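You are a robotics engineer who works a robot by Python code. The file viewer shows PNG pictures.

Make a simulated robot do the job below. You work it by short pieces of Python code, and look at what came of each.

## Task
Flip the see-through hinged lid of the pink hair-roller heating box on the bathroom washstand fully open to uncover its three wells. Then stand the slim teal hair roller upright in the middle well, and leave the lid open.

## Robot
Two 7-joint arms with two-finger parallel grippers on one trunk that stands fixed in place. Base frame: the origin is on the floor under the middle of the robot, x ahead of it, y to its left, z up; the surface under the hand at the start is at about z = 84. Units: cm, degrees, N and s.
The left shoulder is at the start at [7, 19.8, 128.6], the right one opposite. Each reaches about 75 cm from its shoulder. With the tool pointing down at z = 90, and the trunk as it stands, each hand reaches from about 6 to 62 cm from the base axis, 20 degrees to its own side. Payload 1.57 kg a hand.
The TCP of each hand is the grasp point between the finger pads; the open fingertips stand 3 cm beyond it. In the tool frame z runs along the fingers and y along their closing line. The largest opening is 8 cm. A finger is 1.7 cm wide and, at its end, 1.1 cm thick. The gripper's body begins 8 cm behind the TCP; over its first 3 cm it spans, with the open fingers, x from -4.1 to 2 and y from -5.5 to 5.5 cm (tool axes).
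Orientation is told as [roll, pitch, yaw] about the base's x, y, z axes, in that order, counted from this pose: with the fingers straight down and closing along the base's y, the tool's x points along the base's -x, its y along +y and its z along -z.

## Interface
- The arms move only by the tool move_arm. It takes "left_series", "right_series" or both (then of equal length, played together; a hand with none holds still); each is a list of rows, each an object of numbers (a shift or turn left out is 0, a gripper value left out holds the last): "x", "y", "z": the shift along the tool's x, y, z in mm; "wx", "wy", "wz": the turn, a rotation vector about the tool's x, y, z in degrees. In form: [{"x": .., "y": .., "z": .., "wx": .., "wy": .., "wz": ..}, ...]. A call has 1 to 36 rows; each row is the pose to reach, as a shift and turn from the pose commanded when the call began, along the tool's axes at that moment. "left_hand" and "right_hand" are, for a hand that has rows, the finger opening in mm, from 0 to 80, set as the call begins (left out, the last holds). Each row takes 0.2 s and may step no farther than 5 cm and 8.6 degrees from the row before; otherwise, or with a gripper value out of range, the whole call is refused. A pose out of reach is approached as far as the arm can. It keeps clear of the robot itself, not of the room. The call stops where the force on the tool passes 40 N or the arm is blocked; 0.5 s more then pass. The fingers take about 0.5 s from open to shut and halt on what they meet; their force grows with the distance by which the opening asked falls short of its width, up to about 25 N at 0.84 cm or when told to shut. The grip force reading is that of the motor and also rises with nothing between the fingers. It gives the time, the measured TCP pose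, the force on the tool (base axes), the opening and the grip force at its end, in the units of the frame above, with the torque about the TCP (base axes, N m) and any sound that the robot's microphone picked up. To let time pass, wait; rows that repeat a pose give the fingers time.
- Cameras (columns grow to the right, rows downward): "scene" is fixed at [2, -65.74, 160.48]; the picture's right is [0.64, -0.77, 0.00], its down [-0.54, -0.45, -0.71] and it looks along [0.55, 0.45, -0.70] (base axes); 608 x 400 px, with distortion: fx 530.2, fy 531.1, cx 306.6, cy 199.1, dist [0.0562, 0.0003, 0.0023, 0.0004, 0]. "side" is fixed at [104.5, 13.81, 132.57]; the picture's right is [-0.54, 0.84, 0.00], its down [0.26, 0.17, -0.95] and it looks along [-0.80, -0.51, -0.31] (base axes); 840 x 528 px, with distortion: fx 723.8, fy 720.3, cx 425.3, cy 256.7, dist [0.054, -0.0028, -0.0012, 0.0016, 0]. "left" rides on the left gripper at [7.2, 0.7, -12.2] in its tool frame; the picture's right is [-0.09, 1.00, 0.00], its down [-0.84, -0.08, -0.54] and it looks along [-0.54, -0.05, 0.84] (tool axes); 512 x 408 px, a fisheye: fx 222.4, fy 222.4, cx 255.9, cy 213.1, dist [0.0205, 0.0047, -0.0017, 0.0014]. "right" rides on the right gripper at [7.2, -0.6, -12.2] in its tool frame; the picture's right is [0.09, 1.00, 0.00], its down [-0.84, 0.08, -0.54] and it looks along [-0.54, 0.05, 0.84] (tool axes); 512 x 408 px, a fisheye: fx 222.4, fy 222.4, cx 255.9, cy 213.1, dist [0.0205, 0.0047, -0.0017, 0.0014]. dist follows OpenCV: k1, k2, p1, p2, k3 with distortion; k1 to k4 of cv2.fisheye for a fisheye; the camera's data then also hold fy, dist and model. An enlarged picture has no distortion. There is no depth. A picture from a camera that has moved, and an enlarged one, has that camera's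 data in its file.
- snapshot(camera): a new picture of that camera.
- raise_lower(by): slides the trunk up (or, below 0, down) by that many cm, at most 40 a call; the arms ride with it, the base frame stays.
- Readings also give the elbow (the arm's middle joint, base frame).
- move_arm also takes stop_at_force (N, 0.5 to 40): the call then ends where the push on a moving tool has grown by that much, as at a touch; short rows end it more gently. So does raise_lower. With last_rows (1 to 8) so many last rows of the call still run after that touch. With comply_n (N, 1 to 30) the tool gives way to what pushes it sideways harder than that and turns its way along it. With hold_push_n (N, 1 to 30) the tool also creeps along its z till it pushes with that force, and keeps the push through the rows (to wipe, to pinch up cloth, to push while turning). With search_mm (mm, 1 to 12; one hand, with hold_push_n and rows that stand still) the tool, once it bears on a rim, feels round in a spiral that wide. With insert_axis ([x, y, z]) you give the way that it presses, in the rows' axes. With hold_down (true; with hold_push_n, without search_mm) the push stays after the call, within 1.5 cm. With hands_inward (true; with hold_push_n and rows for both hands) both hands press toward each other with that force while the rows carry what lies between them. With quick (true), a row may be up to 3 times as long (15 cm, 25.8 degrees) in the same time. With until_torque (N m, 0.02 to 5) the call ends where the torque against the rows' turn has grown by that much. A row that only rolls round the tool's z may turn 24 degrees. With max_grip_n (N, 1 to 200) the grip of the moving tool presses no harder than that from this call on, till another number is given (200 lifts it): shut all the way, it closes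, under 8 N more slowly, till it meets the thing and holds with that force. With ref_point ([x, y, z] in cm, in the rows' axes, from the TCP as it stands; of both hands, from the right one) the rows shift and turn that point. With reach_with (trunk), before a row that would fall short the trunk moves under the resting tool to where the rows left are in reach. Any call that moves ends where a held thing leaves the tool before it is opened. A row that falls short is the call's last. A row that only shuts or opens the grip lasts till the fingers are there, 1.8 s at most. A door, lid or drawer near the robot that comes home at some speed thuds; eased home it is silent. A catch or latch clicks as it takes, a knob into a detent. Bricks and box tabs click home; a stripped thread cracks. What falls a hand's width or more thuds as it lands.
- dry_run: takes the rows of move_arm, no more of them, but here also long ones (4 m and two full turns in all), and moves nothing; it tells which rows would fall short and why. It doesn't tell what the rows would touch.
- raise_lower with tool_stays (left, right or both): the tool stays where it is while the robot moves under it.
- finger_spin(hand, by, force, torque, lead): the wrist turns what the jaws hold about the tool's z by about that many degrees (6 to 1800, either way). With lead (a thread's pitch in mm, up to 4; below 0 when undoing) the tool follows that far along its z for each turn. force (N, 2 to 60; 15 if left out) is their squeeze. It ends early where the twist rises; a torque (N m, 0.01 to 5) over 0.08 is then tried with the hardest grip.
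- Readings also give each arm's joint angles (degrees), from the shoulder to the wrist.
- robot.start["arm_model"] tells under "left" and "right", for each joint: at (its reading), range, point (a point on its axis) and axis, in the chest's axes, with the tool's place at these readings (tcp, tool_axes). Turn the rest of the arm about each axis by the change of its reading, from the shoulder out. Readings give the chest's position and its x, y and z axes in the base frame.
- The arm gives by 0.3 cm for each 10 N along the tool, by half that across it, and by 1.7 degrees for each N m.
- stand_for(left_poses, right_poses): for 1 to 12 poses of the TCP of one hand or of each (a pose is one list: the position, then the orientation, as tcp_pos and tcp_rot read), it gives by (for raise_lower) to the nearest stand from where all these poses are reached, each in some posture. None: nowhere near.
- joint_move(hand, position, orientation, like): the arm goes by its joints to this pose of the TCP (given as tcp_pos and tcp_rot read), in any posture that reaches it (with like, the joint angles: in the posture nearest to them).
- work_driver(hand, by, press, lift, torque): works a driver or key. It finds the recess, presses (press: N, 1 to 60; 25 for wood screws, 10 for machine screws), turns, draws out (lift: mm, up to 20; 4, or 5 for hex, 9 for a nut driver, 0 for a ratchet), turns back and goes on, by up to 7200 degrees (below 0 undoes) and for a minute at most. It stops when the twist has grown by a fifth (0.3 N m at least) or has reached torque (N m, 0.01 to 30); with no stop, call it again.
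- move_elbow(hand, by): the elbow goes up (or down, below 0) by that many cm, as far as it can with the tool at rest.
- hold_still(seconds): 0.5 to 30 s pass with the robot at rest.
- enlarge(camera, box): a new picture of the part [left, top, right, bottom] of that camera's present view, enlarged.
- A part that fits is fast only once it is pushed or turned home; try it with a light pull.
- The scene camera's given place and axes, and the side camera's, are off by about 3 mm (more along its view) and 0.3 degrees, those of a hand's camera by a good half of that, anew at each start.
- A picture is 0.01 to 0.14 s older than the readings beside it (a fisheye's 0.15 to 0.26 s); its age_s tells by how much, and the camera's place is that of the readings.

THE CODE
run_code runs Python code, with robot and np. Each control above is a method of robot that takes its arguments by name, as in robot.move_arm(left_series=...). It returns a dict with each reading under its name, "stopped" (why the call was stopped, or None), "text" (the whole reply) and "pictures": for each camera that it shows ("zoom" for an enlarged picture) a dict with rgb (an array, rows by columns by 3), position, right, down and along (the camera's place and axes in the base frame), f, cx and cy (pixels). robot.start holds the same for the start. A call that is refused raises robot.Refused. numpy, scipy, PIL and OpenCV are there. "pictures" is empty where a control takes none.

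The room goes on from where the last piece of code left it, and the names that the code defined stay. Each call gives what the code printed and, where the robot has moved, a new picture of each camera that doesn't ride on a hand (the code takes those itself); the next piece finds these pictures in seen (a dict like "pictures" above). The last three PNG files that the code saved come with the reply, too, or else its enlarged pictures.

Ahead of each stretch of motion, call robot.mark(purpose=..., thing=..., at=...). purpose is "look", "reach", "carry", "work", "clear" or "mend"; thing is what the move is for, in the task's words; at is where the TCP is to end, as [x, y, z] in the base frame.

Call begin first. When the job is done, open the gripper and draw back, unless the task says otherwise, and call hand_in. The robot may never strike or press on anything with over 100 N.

Request:
begin()

```text
The code runs in /workdir/runs/start0.
time: 0.0
left_tcp_pos: [45.11, -1.77, 117.44]
left_tcp_rot: [0.0, 0.0, 0.1]
left_force: [0.1, 0.7, 1.5]
left_wrist_torque: [0.01, 0.01, -0.01]
left_gripper_width: 8.02
left_gripper_force: 0.0
left_joint angles: [97.8, 16.4, -79.9, 94.5, 98.5, -101.5, 79.7]
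left_elbow: [31.59, 24.19, 132.31]
right_tcp_pos: [19.51, -26.93, 123.61]
right_tcp_rot: [0.1, 0.1, 0.1]
right_force: [-0.1, -0.1, 0.0]
right_wrist_torque: [0.0, -0.03, 0.04]
right_gripper_width: 7.98
right_gripper_force: 0.0
right_joint angles: [75.3, 115.4, -37.0, 136.9, -54.9, 110.7, -148.9]
right_elbow: [-0.97, -43.05, 133.24]
trunk travel left (down, up): [-85.9, 8.1]
chest position: [0.32, -0.16, 128.61]
chest axes: [[1.0, -0.0002, -0.0018], [0.0002, 1.0, 0.0011], [0.0018, -0.0011, 1.0]]
at 0 s; pictures: scene, side
```

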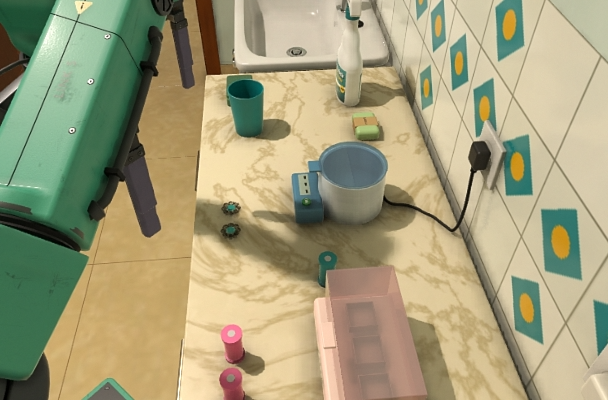

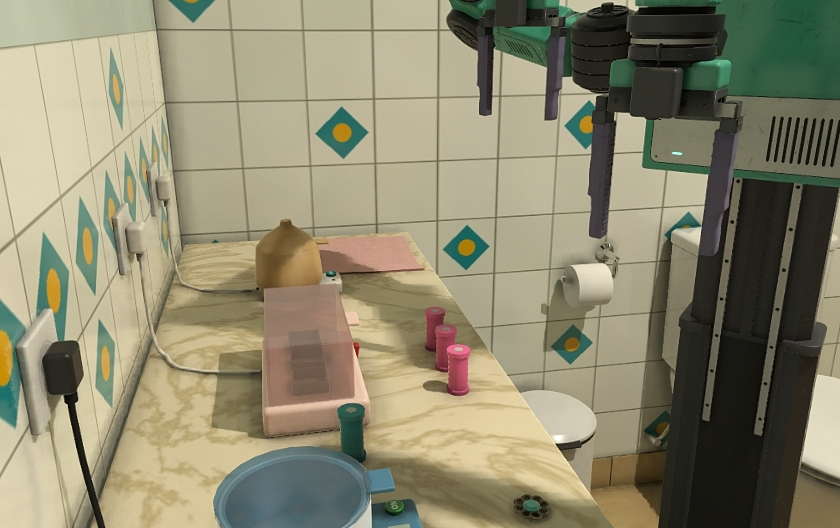

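```python
from PIL import Image
import json
print(robot.start.keys())
print(robot.start['arm_model'])
P={}
for c in ['left','right','scene','side']:
    r=robot.snapshot(camera=c)
    P[c]=r['pictures'][c]
    print(c,{k:v for k,v in P[c].items() if k!='rgb'})
for c in ['left','right']:
    Image.fromarray(P[c]['rgb']).resize((1024,816),Image.LANCZOS).save(c+'0.png')
```

```text
dict_keys(['stopped', 'text', 'time', 'left_tcp_pos', 'left_tcp_rot', 'left_force', 'left_wrist_torque', 'left_gripper_width', 'left_gripper_force', 'left_joint angles', 'left_elbow', 'right_tcp_pos', 'right_tcp_rot', 'right_force', 'right_wrist_torque', 'right_gripper_width', 'right_gripper_force', 'right_joint angles', 'right_elbow', 'trunk travel left (down, up)', 'chest position', 'chest axes', 'pictures', 'arm_model'])
{'left': {'at': [97.77, 16.37, -79.9, 94.51, 98.52, -101.5, 79.74], 'range': [[-66.0, 170.0], [-23.0, 147.0], [-147.0, 147.0], [2.0, 144.0], [-164.0, 164.0], [-115.0, 115.0], [-172.0, 172.0]], 'point': [[6.77, 13.5, 0.03], [6.77, 19.98, 0.02], [13.9, 22.09, 1.0], [31.22, 24.4, 3.89], [35.5, 16.18, 6.14], [44.55, -1.47, 10.07], [44.57, -1.48, 4.57]], 'axis': [[0.0, -1.0, 0.0011], [-0.137, 0.0011, 0.9906], [-0.9504, -0.282, -0.1311], [0.1838, -0.1694, -0.9682], [-0.1753, 0.9636, -0.2019], [-0.9838, -0.1795, -0.0023], [-0.0027, 0.0022, 1.0]], 'slides': [False, False, False, False, False, False, False], 'tcp': [44.61, -1.52, -10.93], 'tool_axes': [[-1.0, -0.0014, -0.0027], [-0.0014, 1.0, -0.0022], [0.0027, -0.0022, -1.0]]}, 'right': {'at': [75.27, 115.41, -36.96, 136.85, -54.92, 110.74, -148.91], 'range': [[-66.0, 170.0], [-23.0, 147.0], [-147.0, 147.0], [2.0, 144.0], [-164.0, 164.0], [-115.0, 115.0], [-172.0, 172.0]], 'point': [[6.77, -13.21, 0.06], [6.77, -19.69, 0.06], [3.66,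 -26.46, 0.88], [-1.58, -42.97, 4.57], [6.41, -40.8, 9.31], [18.96, -26.52, 16.19], [18.98, -26.52, 10.69]], 'axis': [[0.0, -1.0, 0.0011], [-0.2525, -0.0011, -0.9676], [-0.4152, -0.9031, 0.1094], [-0.5466, 0.3438, 0.7636], [0.8003, 0.483, 0.3554], [-0.516, 0.8566, -0.0023], [0.0024, -0.0013, -1.0]], 'slides': [False, False, False, False, False, False, False], 'tcp': [19.01, -26.54, -4.81], 'tool_axes': [[-1.0, 0.0004, -0.0024], [0.0004, 1.0, -0.0013], [0.0024, -0.0013, -1.0]]}}
left {'position': array([ 37.8 ,  -1.11, 129.73]), 'right': array([0.0931, 0.9957, 0.0014]), 'down': array([ 0.8375, -0.0791,  0.5406]), 'along': array([ 0.5384, -0.0491, -0.8413]), 'f': 222.4, 'cx': 255.9, 'cy': 213.1, 'fy': 222.4, 'dist': array([ 0.0205,  0.0047, -0.0017,  0.0014]), 'model': 'fisheye', 'age_s': 0.18}
right {'position': array([ 12.35, -27.44, 135.85]), 'right': array([-0.0903,  0.9959,  0.0017]), 'down': array([0.8371, 0.075 , 0.5418]), 'along': array([ 0.5394,  0.0503, -0.8405]), 'f': 222.4, 'cx': 255.9, 'cy': 213.1, 'fy': 222.4, 'dist': array([ 0.0205,  0.0047, -0.0017,  0.0014]), 'model': 'fisheye', 'age_s': 0.17}
scene {'position': array([  2.  , -65.74, 160.48]), 'right': array([ 0.6383, -0.7698,  0.    ]), 'down': array([-0.5409, -0.4485, -0.7115]), 'along': array([ 0.5477,  0.4542, -0.7026]), 'f': 530.2, 'cx': 306.6, 'cy': 199.1, 'fy': 531.1, 'dist': array([0.0562, 0.0003, 0.0023, 0.0004, 0.    ]), 'model': 'radial', 'age_s': 0.028}
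side {'position': array([104.5 ,  13.81, 132.57]), 'right': array([-0.5392,  0.8422,  0.    ]), 'down': array([ 0.2626,  0.1681, -0.9502]), 'along': array([-0.8002, -0.5123, -0.3118]), 'f': 723.8, 'cx': 425.3, 'cy': 256.7, 'fy': 720.3, 'dist': array([ 0.054 , -0.0028, -0.0012,  0.0016,  0.    ]), 'model': 'radial', 'age_s': 0.033}
at 0 s; pictures: left0.png, right0.png
```

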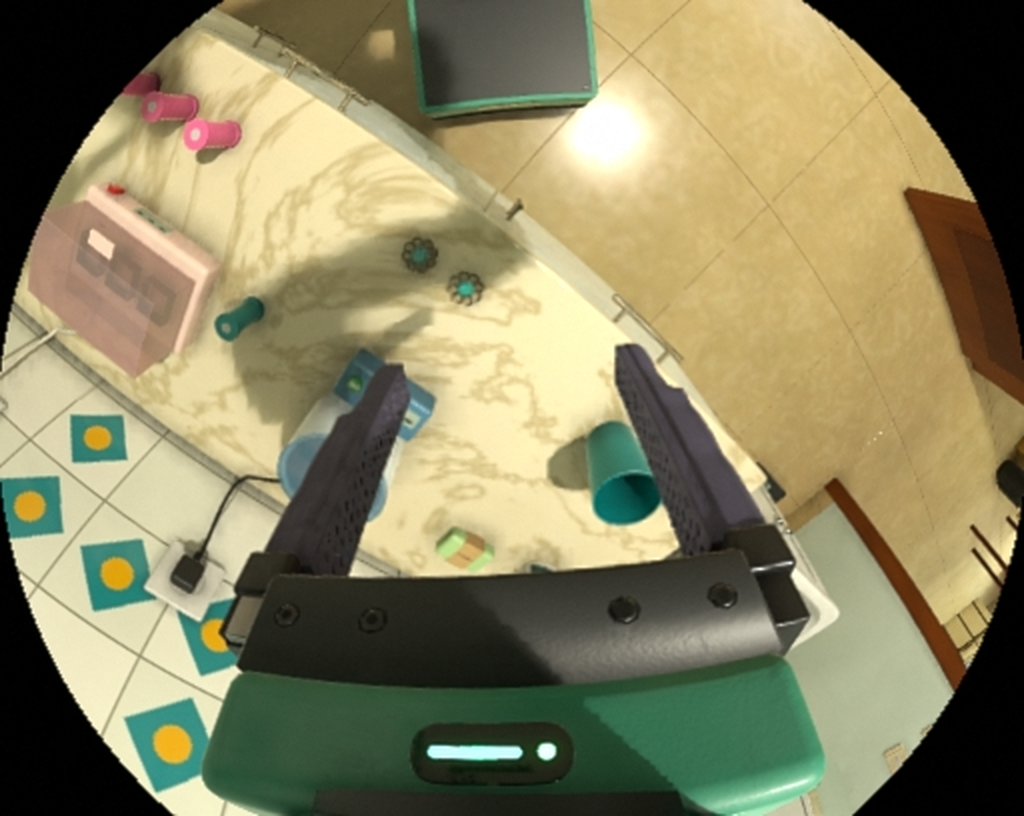

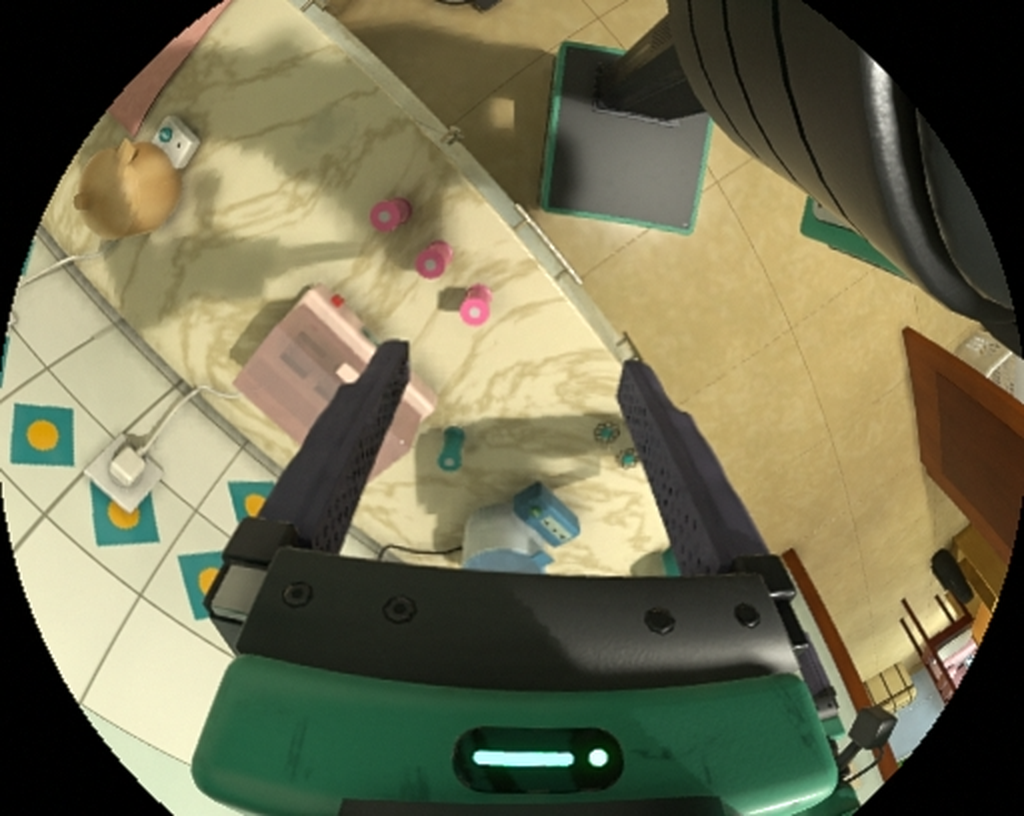

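```python
Z={}
Z['side1']=robot.enlarge(camera='side',box=[230,270,410,470])['pictures']['zoom']
Z['scene1']=robot.enlarge(camera='scene',box=[280,240,450,400])['pictures']['zoom']
for k,z in Z.items(): print(k,z['rgb'].shape,{a:b for a,b in z.items() if a!='rgb'})
```

```text
side1 (526, 840, 3) {'position': array([104.5 ,  13.81, 132.57]), 'right': array([-0.5392,  0.8422,  0.    ]), 'down': array([ 0.2626,  0.1681, -0.9502]), 'along': array([-0.8002, -0.5123, -0.3118]), 'f': 1900.7, 'cx': 695.7, 'cy': -35.2, 'age_s': 0.033}
scene1 (397, 608, 3) {'position': array([  2.  , -65.74, 160.48]), 'right': array([ 0.6383, -0.7698,  0.    ]), 'down': array([-0.5409, -0.4485, -0.7115]), 'along': array([ 0.5477,  0.4542, -0.7026]), 'f': 1332.5, 'cx': 158.0, 'cy': -102.0, 'age_s': 0.028}
at 0 s; pictures: 006_zoom.png, 007_zoom.png
```

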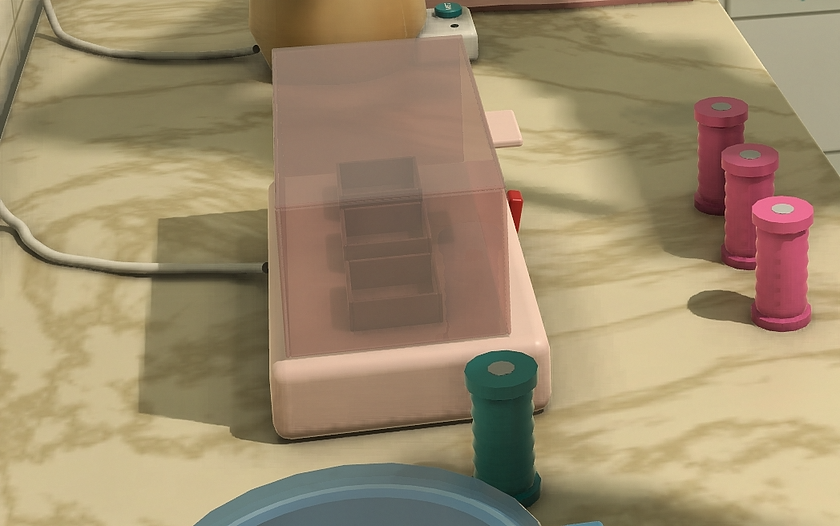

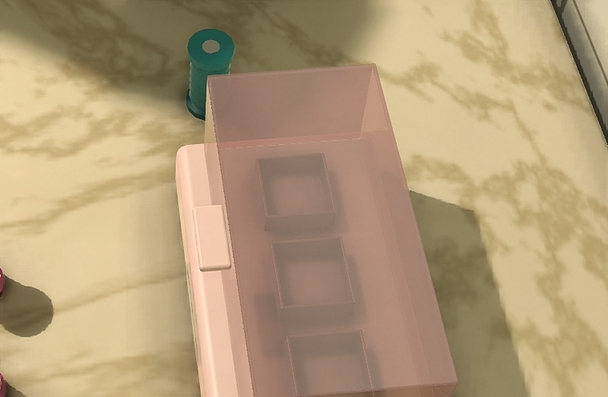

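```python
Z['left1']=robot.enlarge(camera='left',box=[5,80,145,200])['pictures']['zoom']
Z['right1']=robot.enlarge(camera='right',box=[105,130,245,250])['pictures']['zoom']
Z['side2']=robot.enlarge(camera='side',box=[250,280,380,370])['pictures']['zoom']
for k,z in Z.items(): print(k,z['rgb'].shape,{a:b for a,b in z.items() if a!='rgb'})
```

```text
side1 (526, 840, 3) {'position': array([104.5 ,  13.81, 132.57]), 'right': array([-0.5392,  0.8422,  0.    ]), 'down': array([ 0.2626,  0.1681, -0.9502]), 'along': array([-0.8002, -0.5123, -0.3118]), 'f': 1900.7, 'cx': 695.7, 'cy': -35.2, 'age_s': 0.033}
scene1 (397, 608, 3) {'position': array([  2.  , -65.74, 160.48]), 'right': array([ 0.6383, -0.7698,  0.    ]), 'down': array([-0.5409, -0.4485, -0.7115]), 'along': array([ 0.5477,  0.4542, -0.7026]), 'f': 1332.5, 'cx': 158.0, 'cy': -102.0, 'age_s': 0.028}
left1 (512, 512, 3) {'position': array([ 37.8 ,  -1.11, 129.73]), 'right': array([0.0931, 0.9957, 0.0014]), 'down': array([ 0.8375, -0.0791,  0.5406]), 'along': array([ 0.5384, -0.0491, -0.8413]), 'f': 246.1, 'cx': 527.5, 'cy': 527.5, 'age_s': 0.18}
right1 (512, 512, 3) {'position': array([ 12.35, -27.44, 135.85]), 'right': array([-0.0903,  0.9959,  0.0017]), 'down': array([0.8371, 0.075 , 0.5418]), 'along': array([ 0.5394,  0.0503, -0.8405]), 'f': 647.5, 'cx': 543.6, 'cy': 342.1, 'age_s': 0.17}
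side2 (526, 840, 3) {'position': array([104.5 ,  13.81, 132.57]), 'right': array([-0.5392,  0.8422,  0.    ]), 'down': array([ 0.2626,  0.1681, -0.9502]), 'along': array([-0.8002, -0.5123, -0.3118]), 'f': 4210.8, 'cx': 1060.6, 'cy': -136.2, 'age_s': 0.033}
at 0 s; pictures: 008_zoom.png, 009_zoom.png, 010_zoom.png
```

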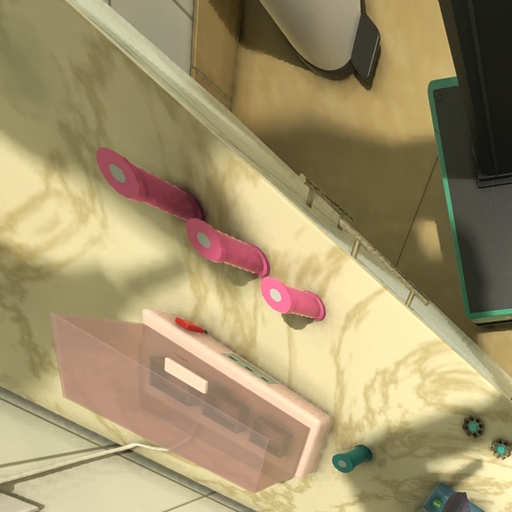

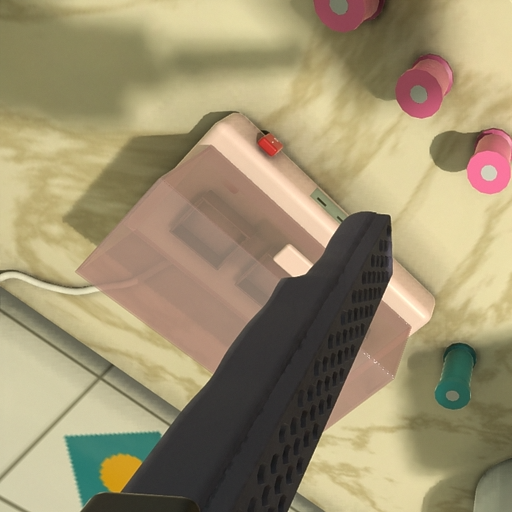

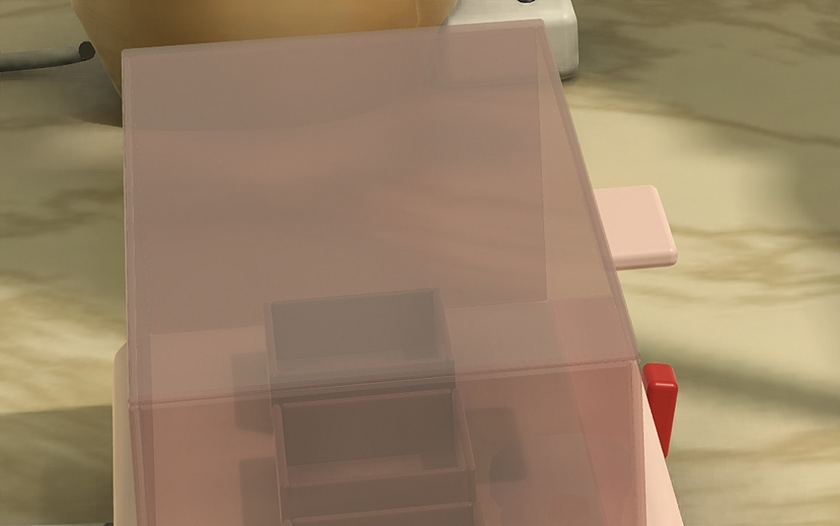

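```python
import cv2
from scipy.spatial.transform import Rotation as Rot
np.set_printoptions(precision=2,suppress=True)
def ray(p,u,v):
    fy=p.get('fy',p['f'])
    K=np.array([[p['f'],0,p['cx']],[0,fy,p['cy']],[0,0,1.]])
    pt=np.array([[[u,v]]],float)
    if p.get('model')=='fisheye':
        x,y=cv2.fisheye.undistortPoints(pt,K,np.array(p['dist']))[0,0]
    elif p.get('model')=='radial':
        x,y=cv2.undistortPoints(pt,K,np.array(p['dist']))[0,0]
    else:
        x,y=(u-p['cx'])/p['f'],(v-p['cy'])/fy
    d=x*p['right']+y*p['down']+p['along']
    return np.array(p['position']),d/np.linalg.norm(d)
def proj(p,X):
    X=np.atleast_2d(X)-p['position']
    c=np.stack([X@p['right'],X@p['down'],X@p['along']],1)
    fy=p.get('fy',p['f'])
    K=np.array([[p['f'],0,p['cx']],[0,fy,p['cy']],[0,0,1.]])
    if p.get('model')=='fisheye':
        return cv2.fisheye.projectPoints(c[None],np.zeros(3),np.zeros(3),K,np.array(p['dist']))[0][0]
    d=np.array(p['dist']) if p.get('model')=='radial' else np.zeros(5)
    return cv2.projectPoints(c,np.zeros(3),np.zeros(3),K,d)[0][:,0]
def tri(obs):
    A=np.zeros((3,3));b=np.zeros(3);R=[]
    for p,u,v in obs:
        p=Z[p] if isinstance(p,str) else p
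        o,d=ray(p,u,v);M=np.eye(3)-np.outer(d,d);A+=M;b+=M@o;R.append((o,M))
    X=np.linalg.solve(A,b)
    return X,np.array([np.linalg.norm(M@(X-o)) for o,M in R])
def onz(p,u,v,z):
    p=Z[p] if isinstance(p,str) else p
    o,d=ray(p,u,v);return o+d*(z-o[2])/d[2]
pts={
'A':[('side2',640,358),('scene1',207,75)],
'B':[('side2',128,403),('scene1',376,63),('left1',257,491)],
'C':[('side2',542,19),('left1',51,313),('right1',163,177)],
'D':[('side2',122,49),('scene1',457,384),('left1',63,396),('right1',76,270)],
'tabN':[('side2',677,257),('scene1',193,207),('left1',209,381)],
'tabF':[('side2',657,186),('scene1',200,268),('left1',166,357),('right1',289,243)],
'roller':[('side1',501,368),('scene1',210.5,46.5),('left1',342,463.5),('right1',452,395.5)],
'pink1':[('side1',783,208.5),('left1',276,295.5),('right1',489,173)],
'pink2':[('side1',750,154.5),('left1',204.5,240),('right1',418.5,94)],
'lidbotA':[('side1',510,336),('scene1',205,146),('left1',313,418)],
}
T={}
for k,o in pts.items():
    T[k],e=tri(o);print(k,T[k],e)
```

```text
A [ 42.49 -36.1   95.9 ] [0.05 0.05]
B [ 49.65 -43.41  95.69] [0.23 0.24 0.43]
C [ 28.08 -50.35  95.8 ] [0.25 0.13 0.29]
D [ 35.22 -57.79  95.75] [0.24 0.03 0.06 0.21]
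tabN [ 35.41 -40.58  94.36] [0.17 0.05 0.2 ]
tabF [ 32.55 -43.36  94.48] [0.17 0.06 0.09 0.2 ]
roller [ 47.87 -32.3   90.42] [0.11 0.06 0.06 0.07]
pink1 [ 27.65 -29.99  90.4 ] [0.11 0.08 0.13]
pink2 [ 22.69 -34.93  90.35] [0.14 0.1  0.12]
lidbotA [ 41.98 -35.99  87.95] [0.53 0.7  1.11]
at 0 s; pictures: none, as the robot has not moved
```

```python
Z['side3']=robot.enlarge(camera='side',box=[250,360,390,470])['pictures']['zoom']
Z['scene2']=robot.enlarge(camera='scene',box=[305,290,425,400])['pictures']['zoom']
Z['left2']=robot.enlarge(camera='left',box=[55,115,140,195])['pictures']['zoom']
for k in ['side3','scene2','left2']: z=Z[k];print(k,z['rgb'].shape,z['f'],z['cx'],z['cy'])
```

```text
side3 (526, 840, 3) 3459.5 922.0 -495.1
scene2 (397, 608, 3) 1941.5 91.3 -330.3
left2 (512, 512, 3) 661.8 890.1 502.7
at 0 s; pictures: 011_zoom.png, 012_zoom.png, 013_zoom.png
```

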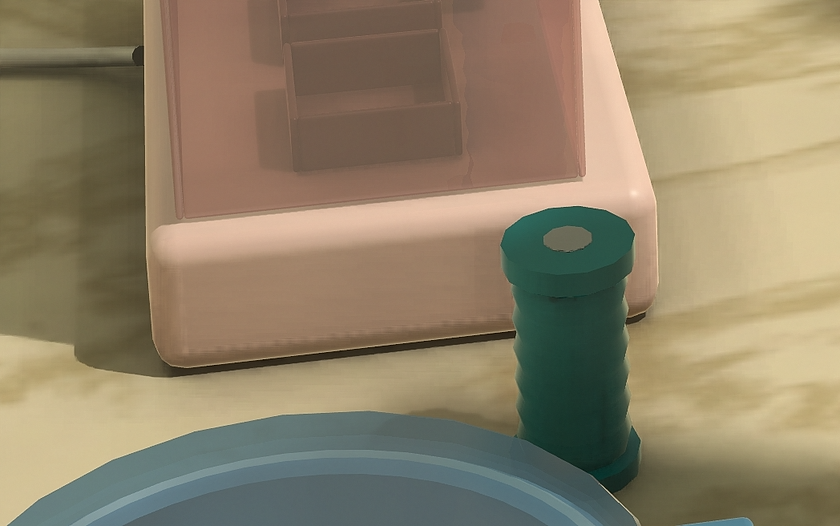

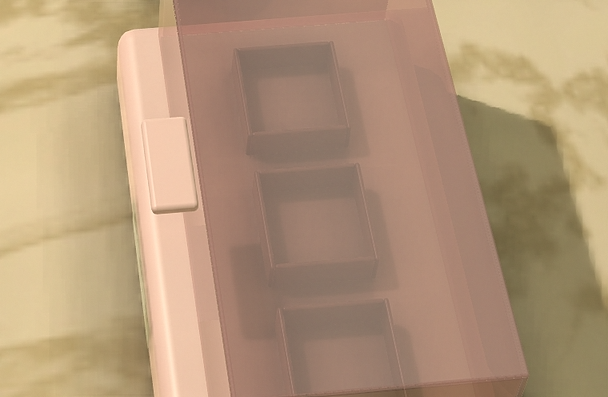

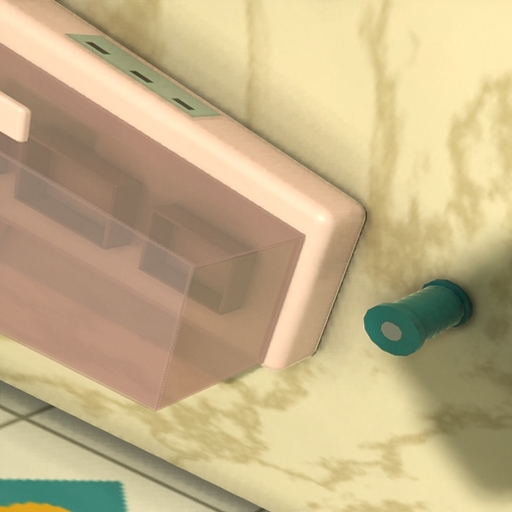

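```python
pts.update({
'A':[('side2',640,358),('scene1',207,75),('left2',192,266)],
'B':[('side2',128,403),('scene1',376,63),('left2',158,410)],
'lidbotA':[('side3',585,177),('left2',305,235)],
'lidbotB':[('side3',177,220),('left2',263,364)],
'w1_fl':[('side3',460,102),('scene2',233,47),('left2',248,259)],
'w1_bl':[('side3',290,119),('scene2',333,41),('left2',224,314)],
'w1_fr':[('side3',444,27),('scene2',247,135),('left2',155,209)],
'w1_br':[('side3',284,43),('scene2',349,126),('left2',139,268)],
'w2_fl':[('side2',473,470),('scene2',255,171)],
'w2_bl':[('side2',279,488),('scene2',359,163),('left2',104,248)],
'w2_fr':[('side2',456,388),('scene2',271,265)],
'w2_br':[('side2',275,404),('scene2',378,257),('left2',15,199)],
'roller':[('side3',567.5,237.5),('scene1',210.5,46.5),('left2',391.5,331),('right1',452,395.5)],
})
for k,o in pts.items():
    T[k],e=tri(o);print(k,T[k],e)
u=(T['A']-T['C'])+(T['B']-T['D']);u[2]=0;u/=np.linalg.norm(u)
b=np.array([u[1],-u[0],0]);ez=np.array([0,0,1.])
O=(T['A']+T['B']+T['C']+T['D'])/4;O[2]=0
print(u,b,O,np.degrees(np.arctan2(b[1],b[0])))
def tob(X): return np.array([(X-O)@b,(X-O)@u,X[2]])
def fromb(B,U,z): return O+B*b+U*u+z*ez
for k in T: print(k,tob(T[k]))
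print('wall')
for uv in [(400,80),(460,215),(527,398)]: print(tob(onz(P['scene'],*uv,84)))
for uv in [(183,248),(100,510)]: print(tob(onz(P['side'],*uv,84)))
print('edge')
for uv in [(205,76),(181,398)]: print(tob(onz(P['scene'],*uv,84)))
print('roller diam', (634-501)/3459.5*((T['roller']-Z['side3']['position'])@Z['side3']['along']))
print('base',tob(onz('side3',160,365,84.2)),tob(onz('side3',655,312,84.2)))
print('wax', tob(tri([(P['scene'],353,164),(P['side'],292,487)])[0]))
print('shoulders',tob(np.array([7,-19.8,128.6])),tob(np.array([7,19.8,128.6])),tob(np.array(robot.start['right_tcp_pos'])),tob(np.array(robot.start['left_tcp_pos'])))
```

```text
A [ 42.44 -36.11  95.89] [0.07 0.05 0.05]
B [ 49.71 -43.44  95.81] [0.1  0.12 0.2 ]
C [ 28.08 -50.35  95.8 ] [0.25 0.13 0.29]
D [ 35.22 -57.79  95.75] [0.24 0.03 0.06 0.21]
tabN [ 35.41 -40.58  94.36] [0.17 0.05 0.2 ]
tabF [ 32.55 -43.36  94.48] [0.17 0.06 0.09 0.2 ]
roller [ 47.87 -32.3   90.43] [0.12 0.06 0.05 0.07]
pink1 [ 27.65 -29.99  90.4 ] [0.11 0.08 0.13]
pink2 [ 22.69 -34.93  90.35] [0.14 0.1  0.12]
lidbotA [ 42.39 -36.22  88.29] [0.05 0.05]
lidbotB [ 49.71 -43.46  88.33] [0.06 0.06]
w1_fl [ 43.21 -39.49  89.63] [0.29 0.05 0.31]
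w1_bl [ 46.16 -42.72  89.68] [0.17 0.05 0.2 ]
w1_fr [ 40.1  -42.67  89.74] [0.18 0.08 0.14]
w1_br [ 43.09 -45.73  89.76] [0.14 0.04 0.11]
w2_fl [ 38.89 -43.95  89.75] [0.05 0.05]
w2_bl [ 41.89 -47.01  89.69] [0.11 0.04 0.11]
w2_fr [ 35.89 -46.97  89.83] [0.08 0.08]
w2_br [ 38.9  -49.95  89.76] [0.11 0.04 0.1 ]
[0.71 0.7  0.  ] [ 0.7  -0.71  0.  ] [ 38.86 -46.92   0.  ] -45.27318646778442
A [-5.16 10.15 95.89]
B [ 5.16 10.16 95.81]
C [ -5.15 -10.08  95.8 ]
D [  5.15 -10.23  95.75]
tabN [-6.94  2.01 94.36]
tabF [-6.97 -1.97 94.48]
roller [-4.05 16.69 90.43]
pink1 [-19.92   3.95  90.4 ]
pink2 [-19.9   -3.05  90.35]
lidbotA [-5.12 10.04 88.29]
lidbotB [ 5.18 10.14 88.33]
w1_fl [-2.22  8.32 89.63]
w1_bl [ 2.15  8.14 89.68]
w1_fr [-2.15  3.87 89.74]
w1_br [ 2.13  3.84 89.76]
w2_fl [-2.09  2.11 89.75]
w2_bl [ 2.2   2.09 89.69]
w2_fr [-2.07 -2.15 89.83]
w2_br [ 2.18 -2.1  89.76]
wall
[22.8  80.15 84.  ]
[24.16 30.6  84.  ]
[22.84 -6.42 84.  ]
[ 23.4  -72.66  84.  ]
[22.51 20.   84.  ]
edge
[-28.65  86.67  84.  ]
[-27.89  -2.14  84.  ]
roller diam 3.155245793514075
base [ 5.91  9.99 84.2 ] [-6.79 10.12 84.2 ]
wax [ 2.99 35.62 94.64]
shoulders [-41.69  -3.55 128.6 ] [-69.83  24.32 128.6 ] [-27.83   0.32 123.61] [-27.69  36.21 117.44]
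at 0 s; pictures: none, as the robot has not moved
```

```python
Z['f1']=robot.enlarge(camera='scene',box=[95,140,195,245])['pictures']['zoom']
Z['f2']=robot.enlarge(camera='side',box=[570,100,760,265])['pictures']['zoom']
Z['f3']=robot.enlarge(camera='right',box=[150,150,360,290])['pictures']['zoom']
R0=np.diag([-1.,1,-1])
def rpy2R(r): return Rot.from_euler('xyz',r,degrees=True).as_matrix()@R0
def R2rpy(R): return Rot.from_matrix(R@R0.T).as_euler('xyz',degrees=True)
def Rel(e):
    e=np.radians(e);z=np.cos(e)*b-np.sin(e)*ez;return np.stack([np.cross(u,z),u,z],1)
def rows(p0,Rr,poses):
    out=[]
    for p,R in poses:
        d=Rr.T@(p-p0)*10;w=Rot.from_matrix(Rr.T@R).as_rotvec(degrees=True)
        out.append(dict(x=float(d[0]),y=float(d[1]),z=float(d[2]),wx=float(w[0]),wy=float(w[1]),wz=float(w[2])))
    return out
cur=[np.array(robot.start['right_tcp_pos']),rpy2R(robot.start['right_tcp_rot'])]
H=np.array([5.15,88.3]);G=np.array([-6.5,94.25]);DT=2.3
def lidpose(a,e,back=0):
    r=G-H;a=np.radians(a)
    g=H+np.array([np.cos(a)*r[0]+np.sin(a)*r[1],-np.sin(a)*r[0]+np.cos(a)*r[1]])
    R=Rel(e);return fromb(g[0],0,g[1])-(DT+back)*R[:,2],R
for e0,e1 in [(35,70),(45,70),(45,60),(45,80),(55,65)]:
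    ps=[lidpose(0,e0,5),lidpose(0,e0)]+[lidpose(a,e0+(e1-e0)*a/110) for a in range(10,121,10)]
    r=robot.dry_run(right_series=rows(*cur,ps))
    print(e0,e1,r['text'])
```

```text
35 70 right hand would fall short: row 1, 2, 3, 4, 5 (row 1: joint 4 at its end (1 is at the shoulder); short by 24.6 cm and 59.0 degrees; another posture of the arm reaches the last pose; with reach_with the robot looks for a place from which the rows are in reach)
45 70 right hand would fall short: row 1, 2, 3 (row 1: joint 4 at its end (1 is at the shoulder); short by 22.7 cm and 49.0 degrees; another posture of the arm reaches the last pose; with reach_with the robot looks for a place from which the rows are in reach)
45 60 right hand would fall short: row 1, 2, 3, 4 (row 1: joint 4 at its end (1 is at the shoulder); short by 22.7 cm and 49.0 degrees; another posture of the arm reaches the last pose; with reach_with the robot looks for a place from which the rows are in reach)
45 80 right hand would fall short: row 1, 2, 3, 14 (row 1: joint 4 at its end (1 is at the shoulder); short by 22.7 cm and 49.0 degrees; the last pose is in reach with the trunk moved by -5.0 cm; with reach_with the robot looks for a place from which the rows are in reach)
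55 65 right hand would fall short: row 1 (row 1: joint 4 at its end (1 is at the shoulder); short by 19.3 cm and 37.0 degrees; another posture of the arm reaches the last pose; with reach_with the robot looks for a place from which the rows are in reach)
at 0 s; pictures: scene, side, 014_zoom.png, 015_zoom.png, 016_zoom.png
```

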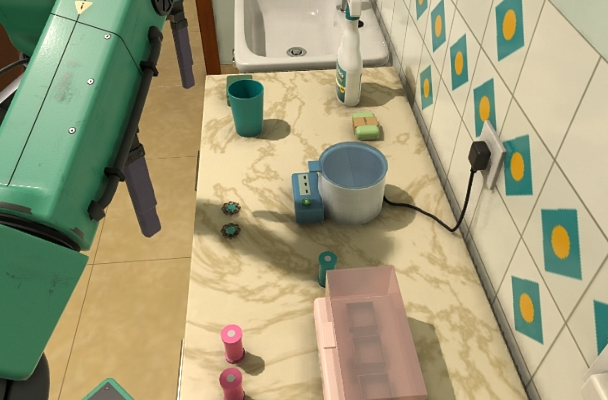

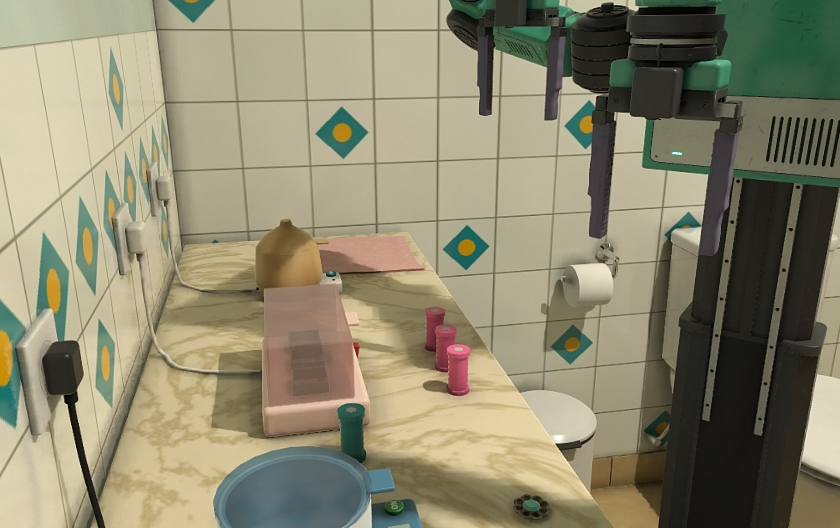

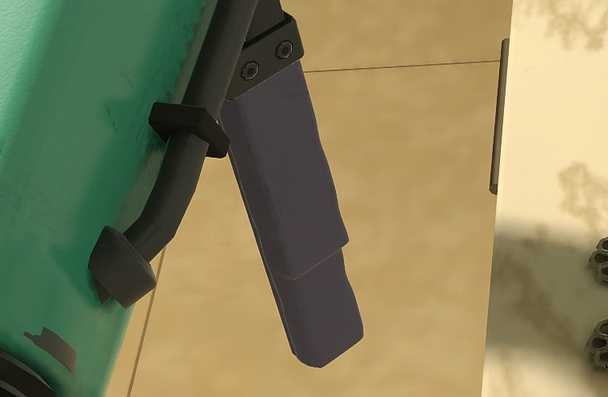

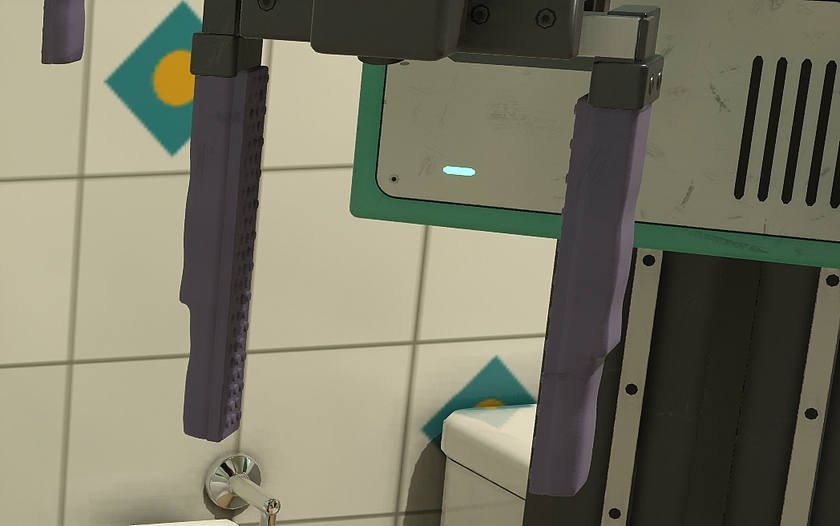

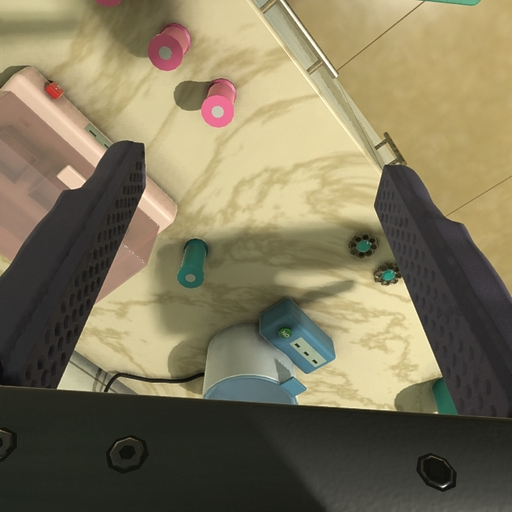

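```python
from scipy.spatial.transform import Slerp
def draw(p,segs,name,scale=1,col=(0,255,0)):
    im=cv2.resize(p['rgb'].copy(),None,fx=scale,fy=scale,interpolation=cv2.INTER_CUBIC)
    for s in segs:
        q=(proj(p,np.array(s,float))+0.5)*scale-0.5
        cv2.polylines(im,[np.round(q*16).astype(np.int32)],False,col,1,cv2.LINE_AA,4)
    Image.fromarray(im).save(name)
def fingers(p,R,w):
    out=[]
    for s in (-1,1):
        out.append([p+R@np.array(v) for v in [(-.85,s*w/2,0),(-.85,s*w/2,3),(.85,s*w/2,3),(.85,s*w/2,0),(-.85,s*w/2,0)]])
    return out
draw(Z['f3'],fingers(*cur,8),'a.png',2)
draw(Z['f2'],fingers(np.array(robot.start['left_tcp_pos']),rpy2R(robot.start['left_tcp_rot']),8),'b.png',1)
SH=np.array([7,-19.8,128.6])
def ease(n):
    t=np.arange(1,n+1)/n;return 0.5*t+0.5*(3*t*t-2*t**3)
def way_in(p1,R1,n,bulge):
    w0=cur[0]-21*cur[1][:,2];w1=p1-21*R1[:,2]
    sl=Slerp([0,1],Rot.from_matrix([cur[1],R1]));out=[]
    for s in ease(n):
        w=w0+(w1-w0)*s;d=w-SH
        r=np.linalg.norm(w0-SH)*(1-s)+np.linalg.norm(w1-SH)*s+bulge*4*s*(1-s)
        w=SH+d/np.linalg.norm(d)*r;R=sl(s).as_matrix();out.append((w+21*R[:,2],R))
    return out
for e0 in (45,50):
    ps=way_in(*lidpose(0,e0,4),12,0.5)
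    print(np.array([tob(p) for p,R in ps]).T)
    ps2=ps+[lidpose(0,e0)]+[lidpose(a,e0+(72-e0)*a/110) for a in range(10,121,10)]
    print(robot.dry_run(right_series=rows(*cur,ps2))['text'])
```

```text
[[-26.07 -23.66 -20.69 -17.45 -14.37 -12.01 -10.67 -10.21 -10.25 -10.49
  -10.75 -10.95]
 [  0.85   1.53   2.26   2.93   3.4    3.53   3.27   2.71   1.98   1.23
    0.54   0.  ]
 [122.89 121.72 119.93 117.35 113.92 109.95 106.1  103.   100.88  99.62
   98.98  98.7 ]]
every row is in reach
[[-26.15 -23.84 -21.03 -17.97 -15.05 -12.71 -11.21 -10.48 -10.27 -10.3
  -10.43 -10.55]
 [  0.8    1.39   2.03   2.59   2.98   3.07   2.85   2.38   1.75   1.09
    0.48  -0.  ]
 [122.89 121.73 119.99 117.53 114.34 110.69 107.1  104.08 101.86 100.41
   99.54  99.08]]
every row is in reach
at 0 s; pictures: scene, side, a.png, b.png
```

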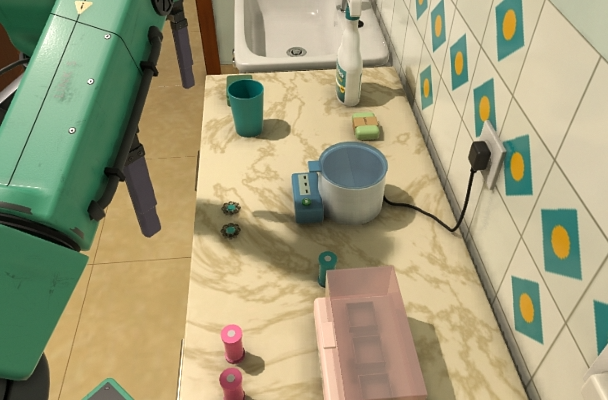

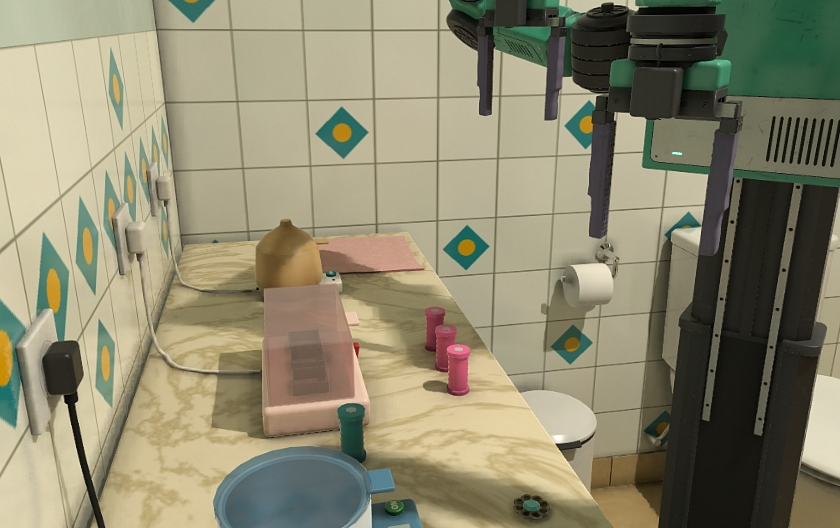

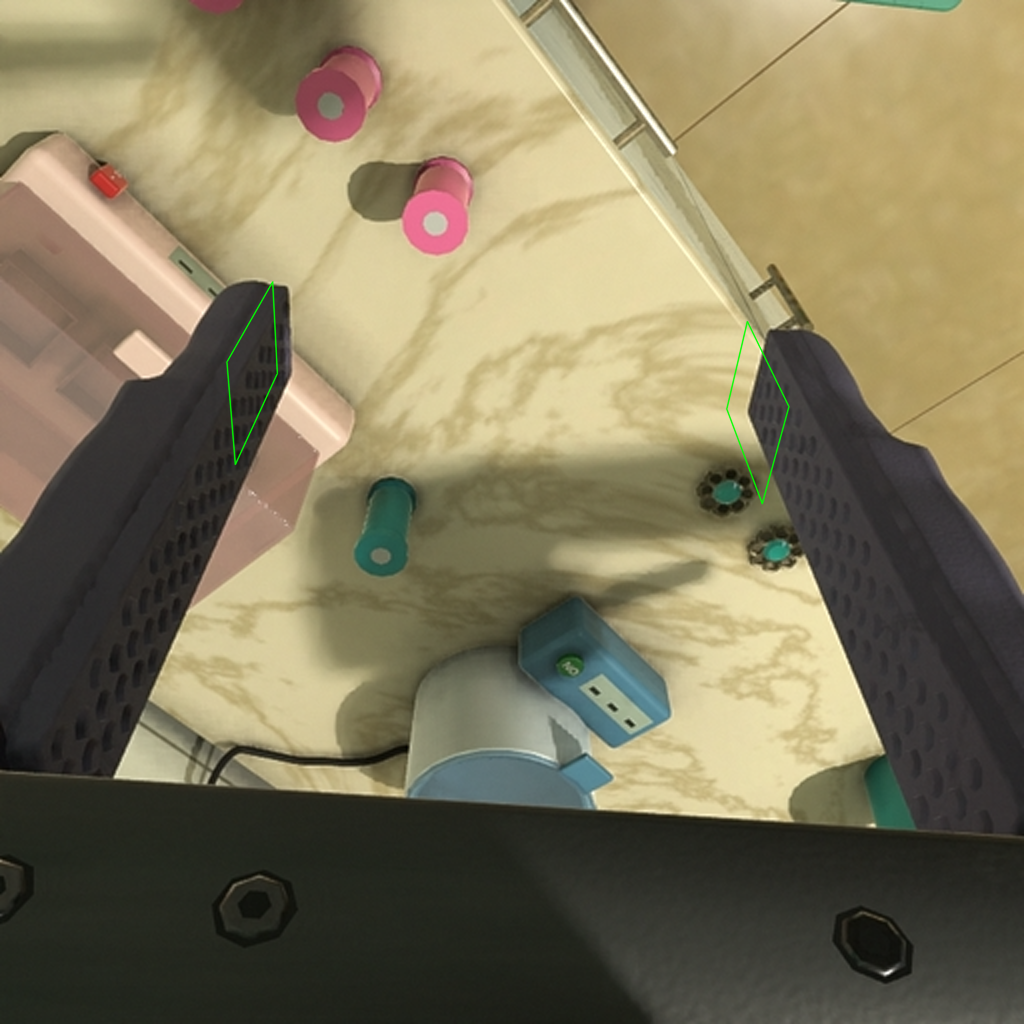

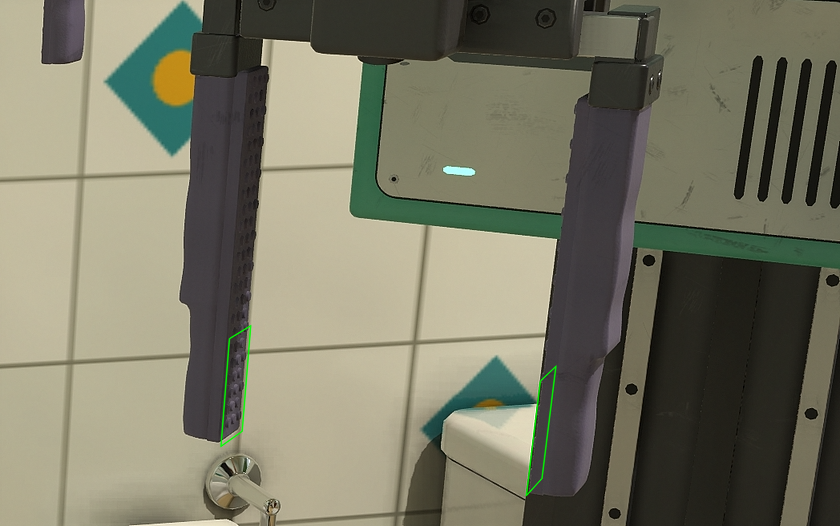

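```python
def go(ps,**kw):
    global cur,last
    r=robot.move_arm(right_series=rows(*cur,ps),**kw)
    last=r
    pm,Rm=np.array(r['right_tcp_pos']),rpy2R(r['right_tcp_rot'])
    err=pm-ps[-1][0]
    cur=[ps[-1][0],ps[-1][1]] if (r['stopped'] is None and np.linalg.norm(err)<0.4) else [pm,Rm]
    F=np.array(r['right_force'])
    print('stopped',r['stopped'],'t',r['time'],'tcp',tob(pm),'err',err,'rot',r['right_tcp_rot'],'want',R2rpy(ps[-1][1]),'F(b,u,z)',np.array([F@b,F@u,F[2]]),'T',r['right_wrist_torque'],'w',r['right_gripper_width'],r['right_gripper_force'],'q',r['right_joint angles'],'elbow',tob(np.array(r['right_elbow'])))
    return r
ps=way_in(*lidpose(0,45,4),12,0.5)
robot.mark(purpose='reach',thing='tab of the see-through lid',at=[float(v) for v in lidpose(0,45)[0]])
r=go(ps,right_hand=58)
print(r['text'])
P['r1']=robot.snapshot(camera='right')['pictures']['right']
Z['r2']=robot.enlarge(camera='right',box=[150,100,360,260])['pictures']['zoom']
Z['s4']=robot.enlarge(camera='side',box=[290,260,420,350])['pictures']['zoom']
Image.fromarray(P['r1']['rgb']).resize((1024,816),Image.LANCZOS).save('a.png')
def meas(): return np.array(last['right_tcp_pos']),rpy2R(last['right_tcp_rot'])
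tab=[[fromb(*v) for v in [(-5.15,-2,94.42),(-6.95,-2,94.42),(-6.95,2,94.42),(-5.15,2,94.42),(-5.15,-2,94.42)]]]
draw(Z['r2'],tab+fingers(*meas(),last['right_gripper_width']),'b.png',2)
draw(Z['s4'],tab+fingers(*meas(),last['right_gripper_width'])+fingers(*lidpose(0,45),4),'c.png',1)
```

```text
stopped None t 3.4 tcp [-11.23  -0.04  98.66] err [-0.22  0.17 -0.04] rot [0.0, -44.9, -45.3] want [  0.   -45.   -45.27] F(b,u,z) [0.21 0.92 0.8 ] T [0.02, -0.01, -0.01] w 5.81 0.1 q [50.2, 105.4, -83.3, 142.1, -159.3, 69.6, -71.5] elbow [-26.08 -23.04 131.32]
time: 3.4
left_tcp_pos: [45.12, -1.75, 117.46]
left_tcp_rot: [0.1, 0.1, 0.1]
left_force: [0.1, 0.5, 0.3]
left_wrist_torque: [0.03, -0.02, -0.01]
left_gripper_width: 8.02
left_gripper_force: 0.1
left_joint angles: [97.8, 16.4, -79.9, 94.5, 98.6, -101.6, 79.7]
left_elbow: [31.43, 23.93, 132.45]
right_tcp_pos: [30.93, -38.97, 98.66]
right_tcp_rot: [0.0, -44.9, -45.3]
right_force: [0.8, 0.5, 0.8]
right_wrist_torque: [0.02, -0.01, -0.01]
right_gripper_width: 5.81
right_gripper_force: 0.1
right_joint angles: [50.2, 105.4, -83.3, 142.1, -159.3, 69.6, -71.5]
right_elbow: [4.14, -44.61, 131.32]
right joints allow a turn about the tool's z of: [270.0, -100.0]
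trunk travel left (down, up): [-85.9, 8.1]
chest position: [0.35, -0.17, 128.61]
chest axes: [[1.0, 0.0, -0.002], [0.0, 1.0, 0.0012], [0.002, -0.0012, 1.0]]
at 3 s; pictures: scene, side, a.png, b.png, c.png
```

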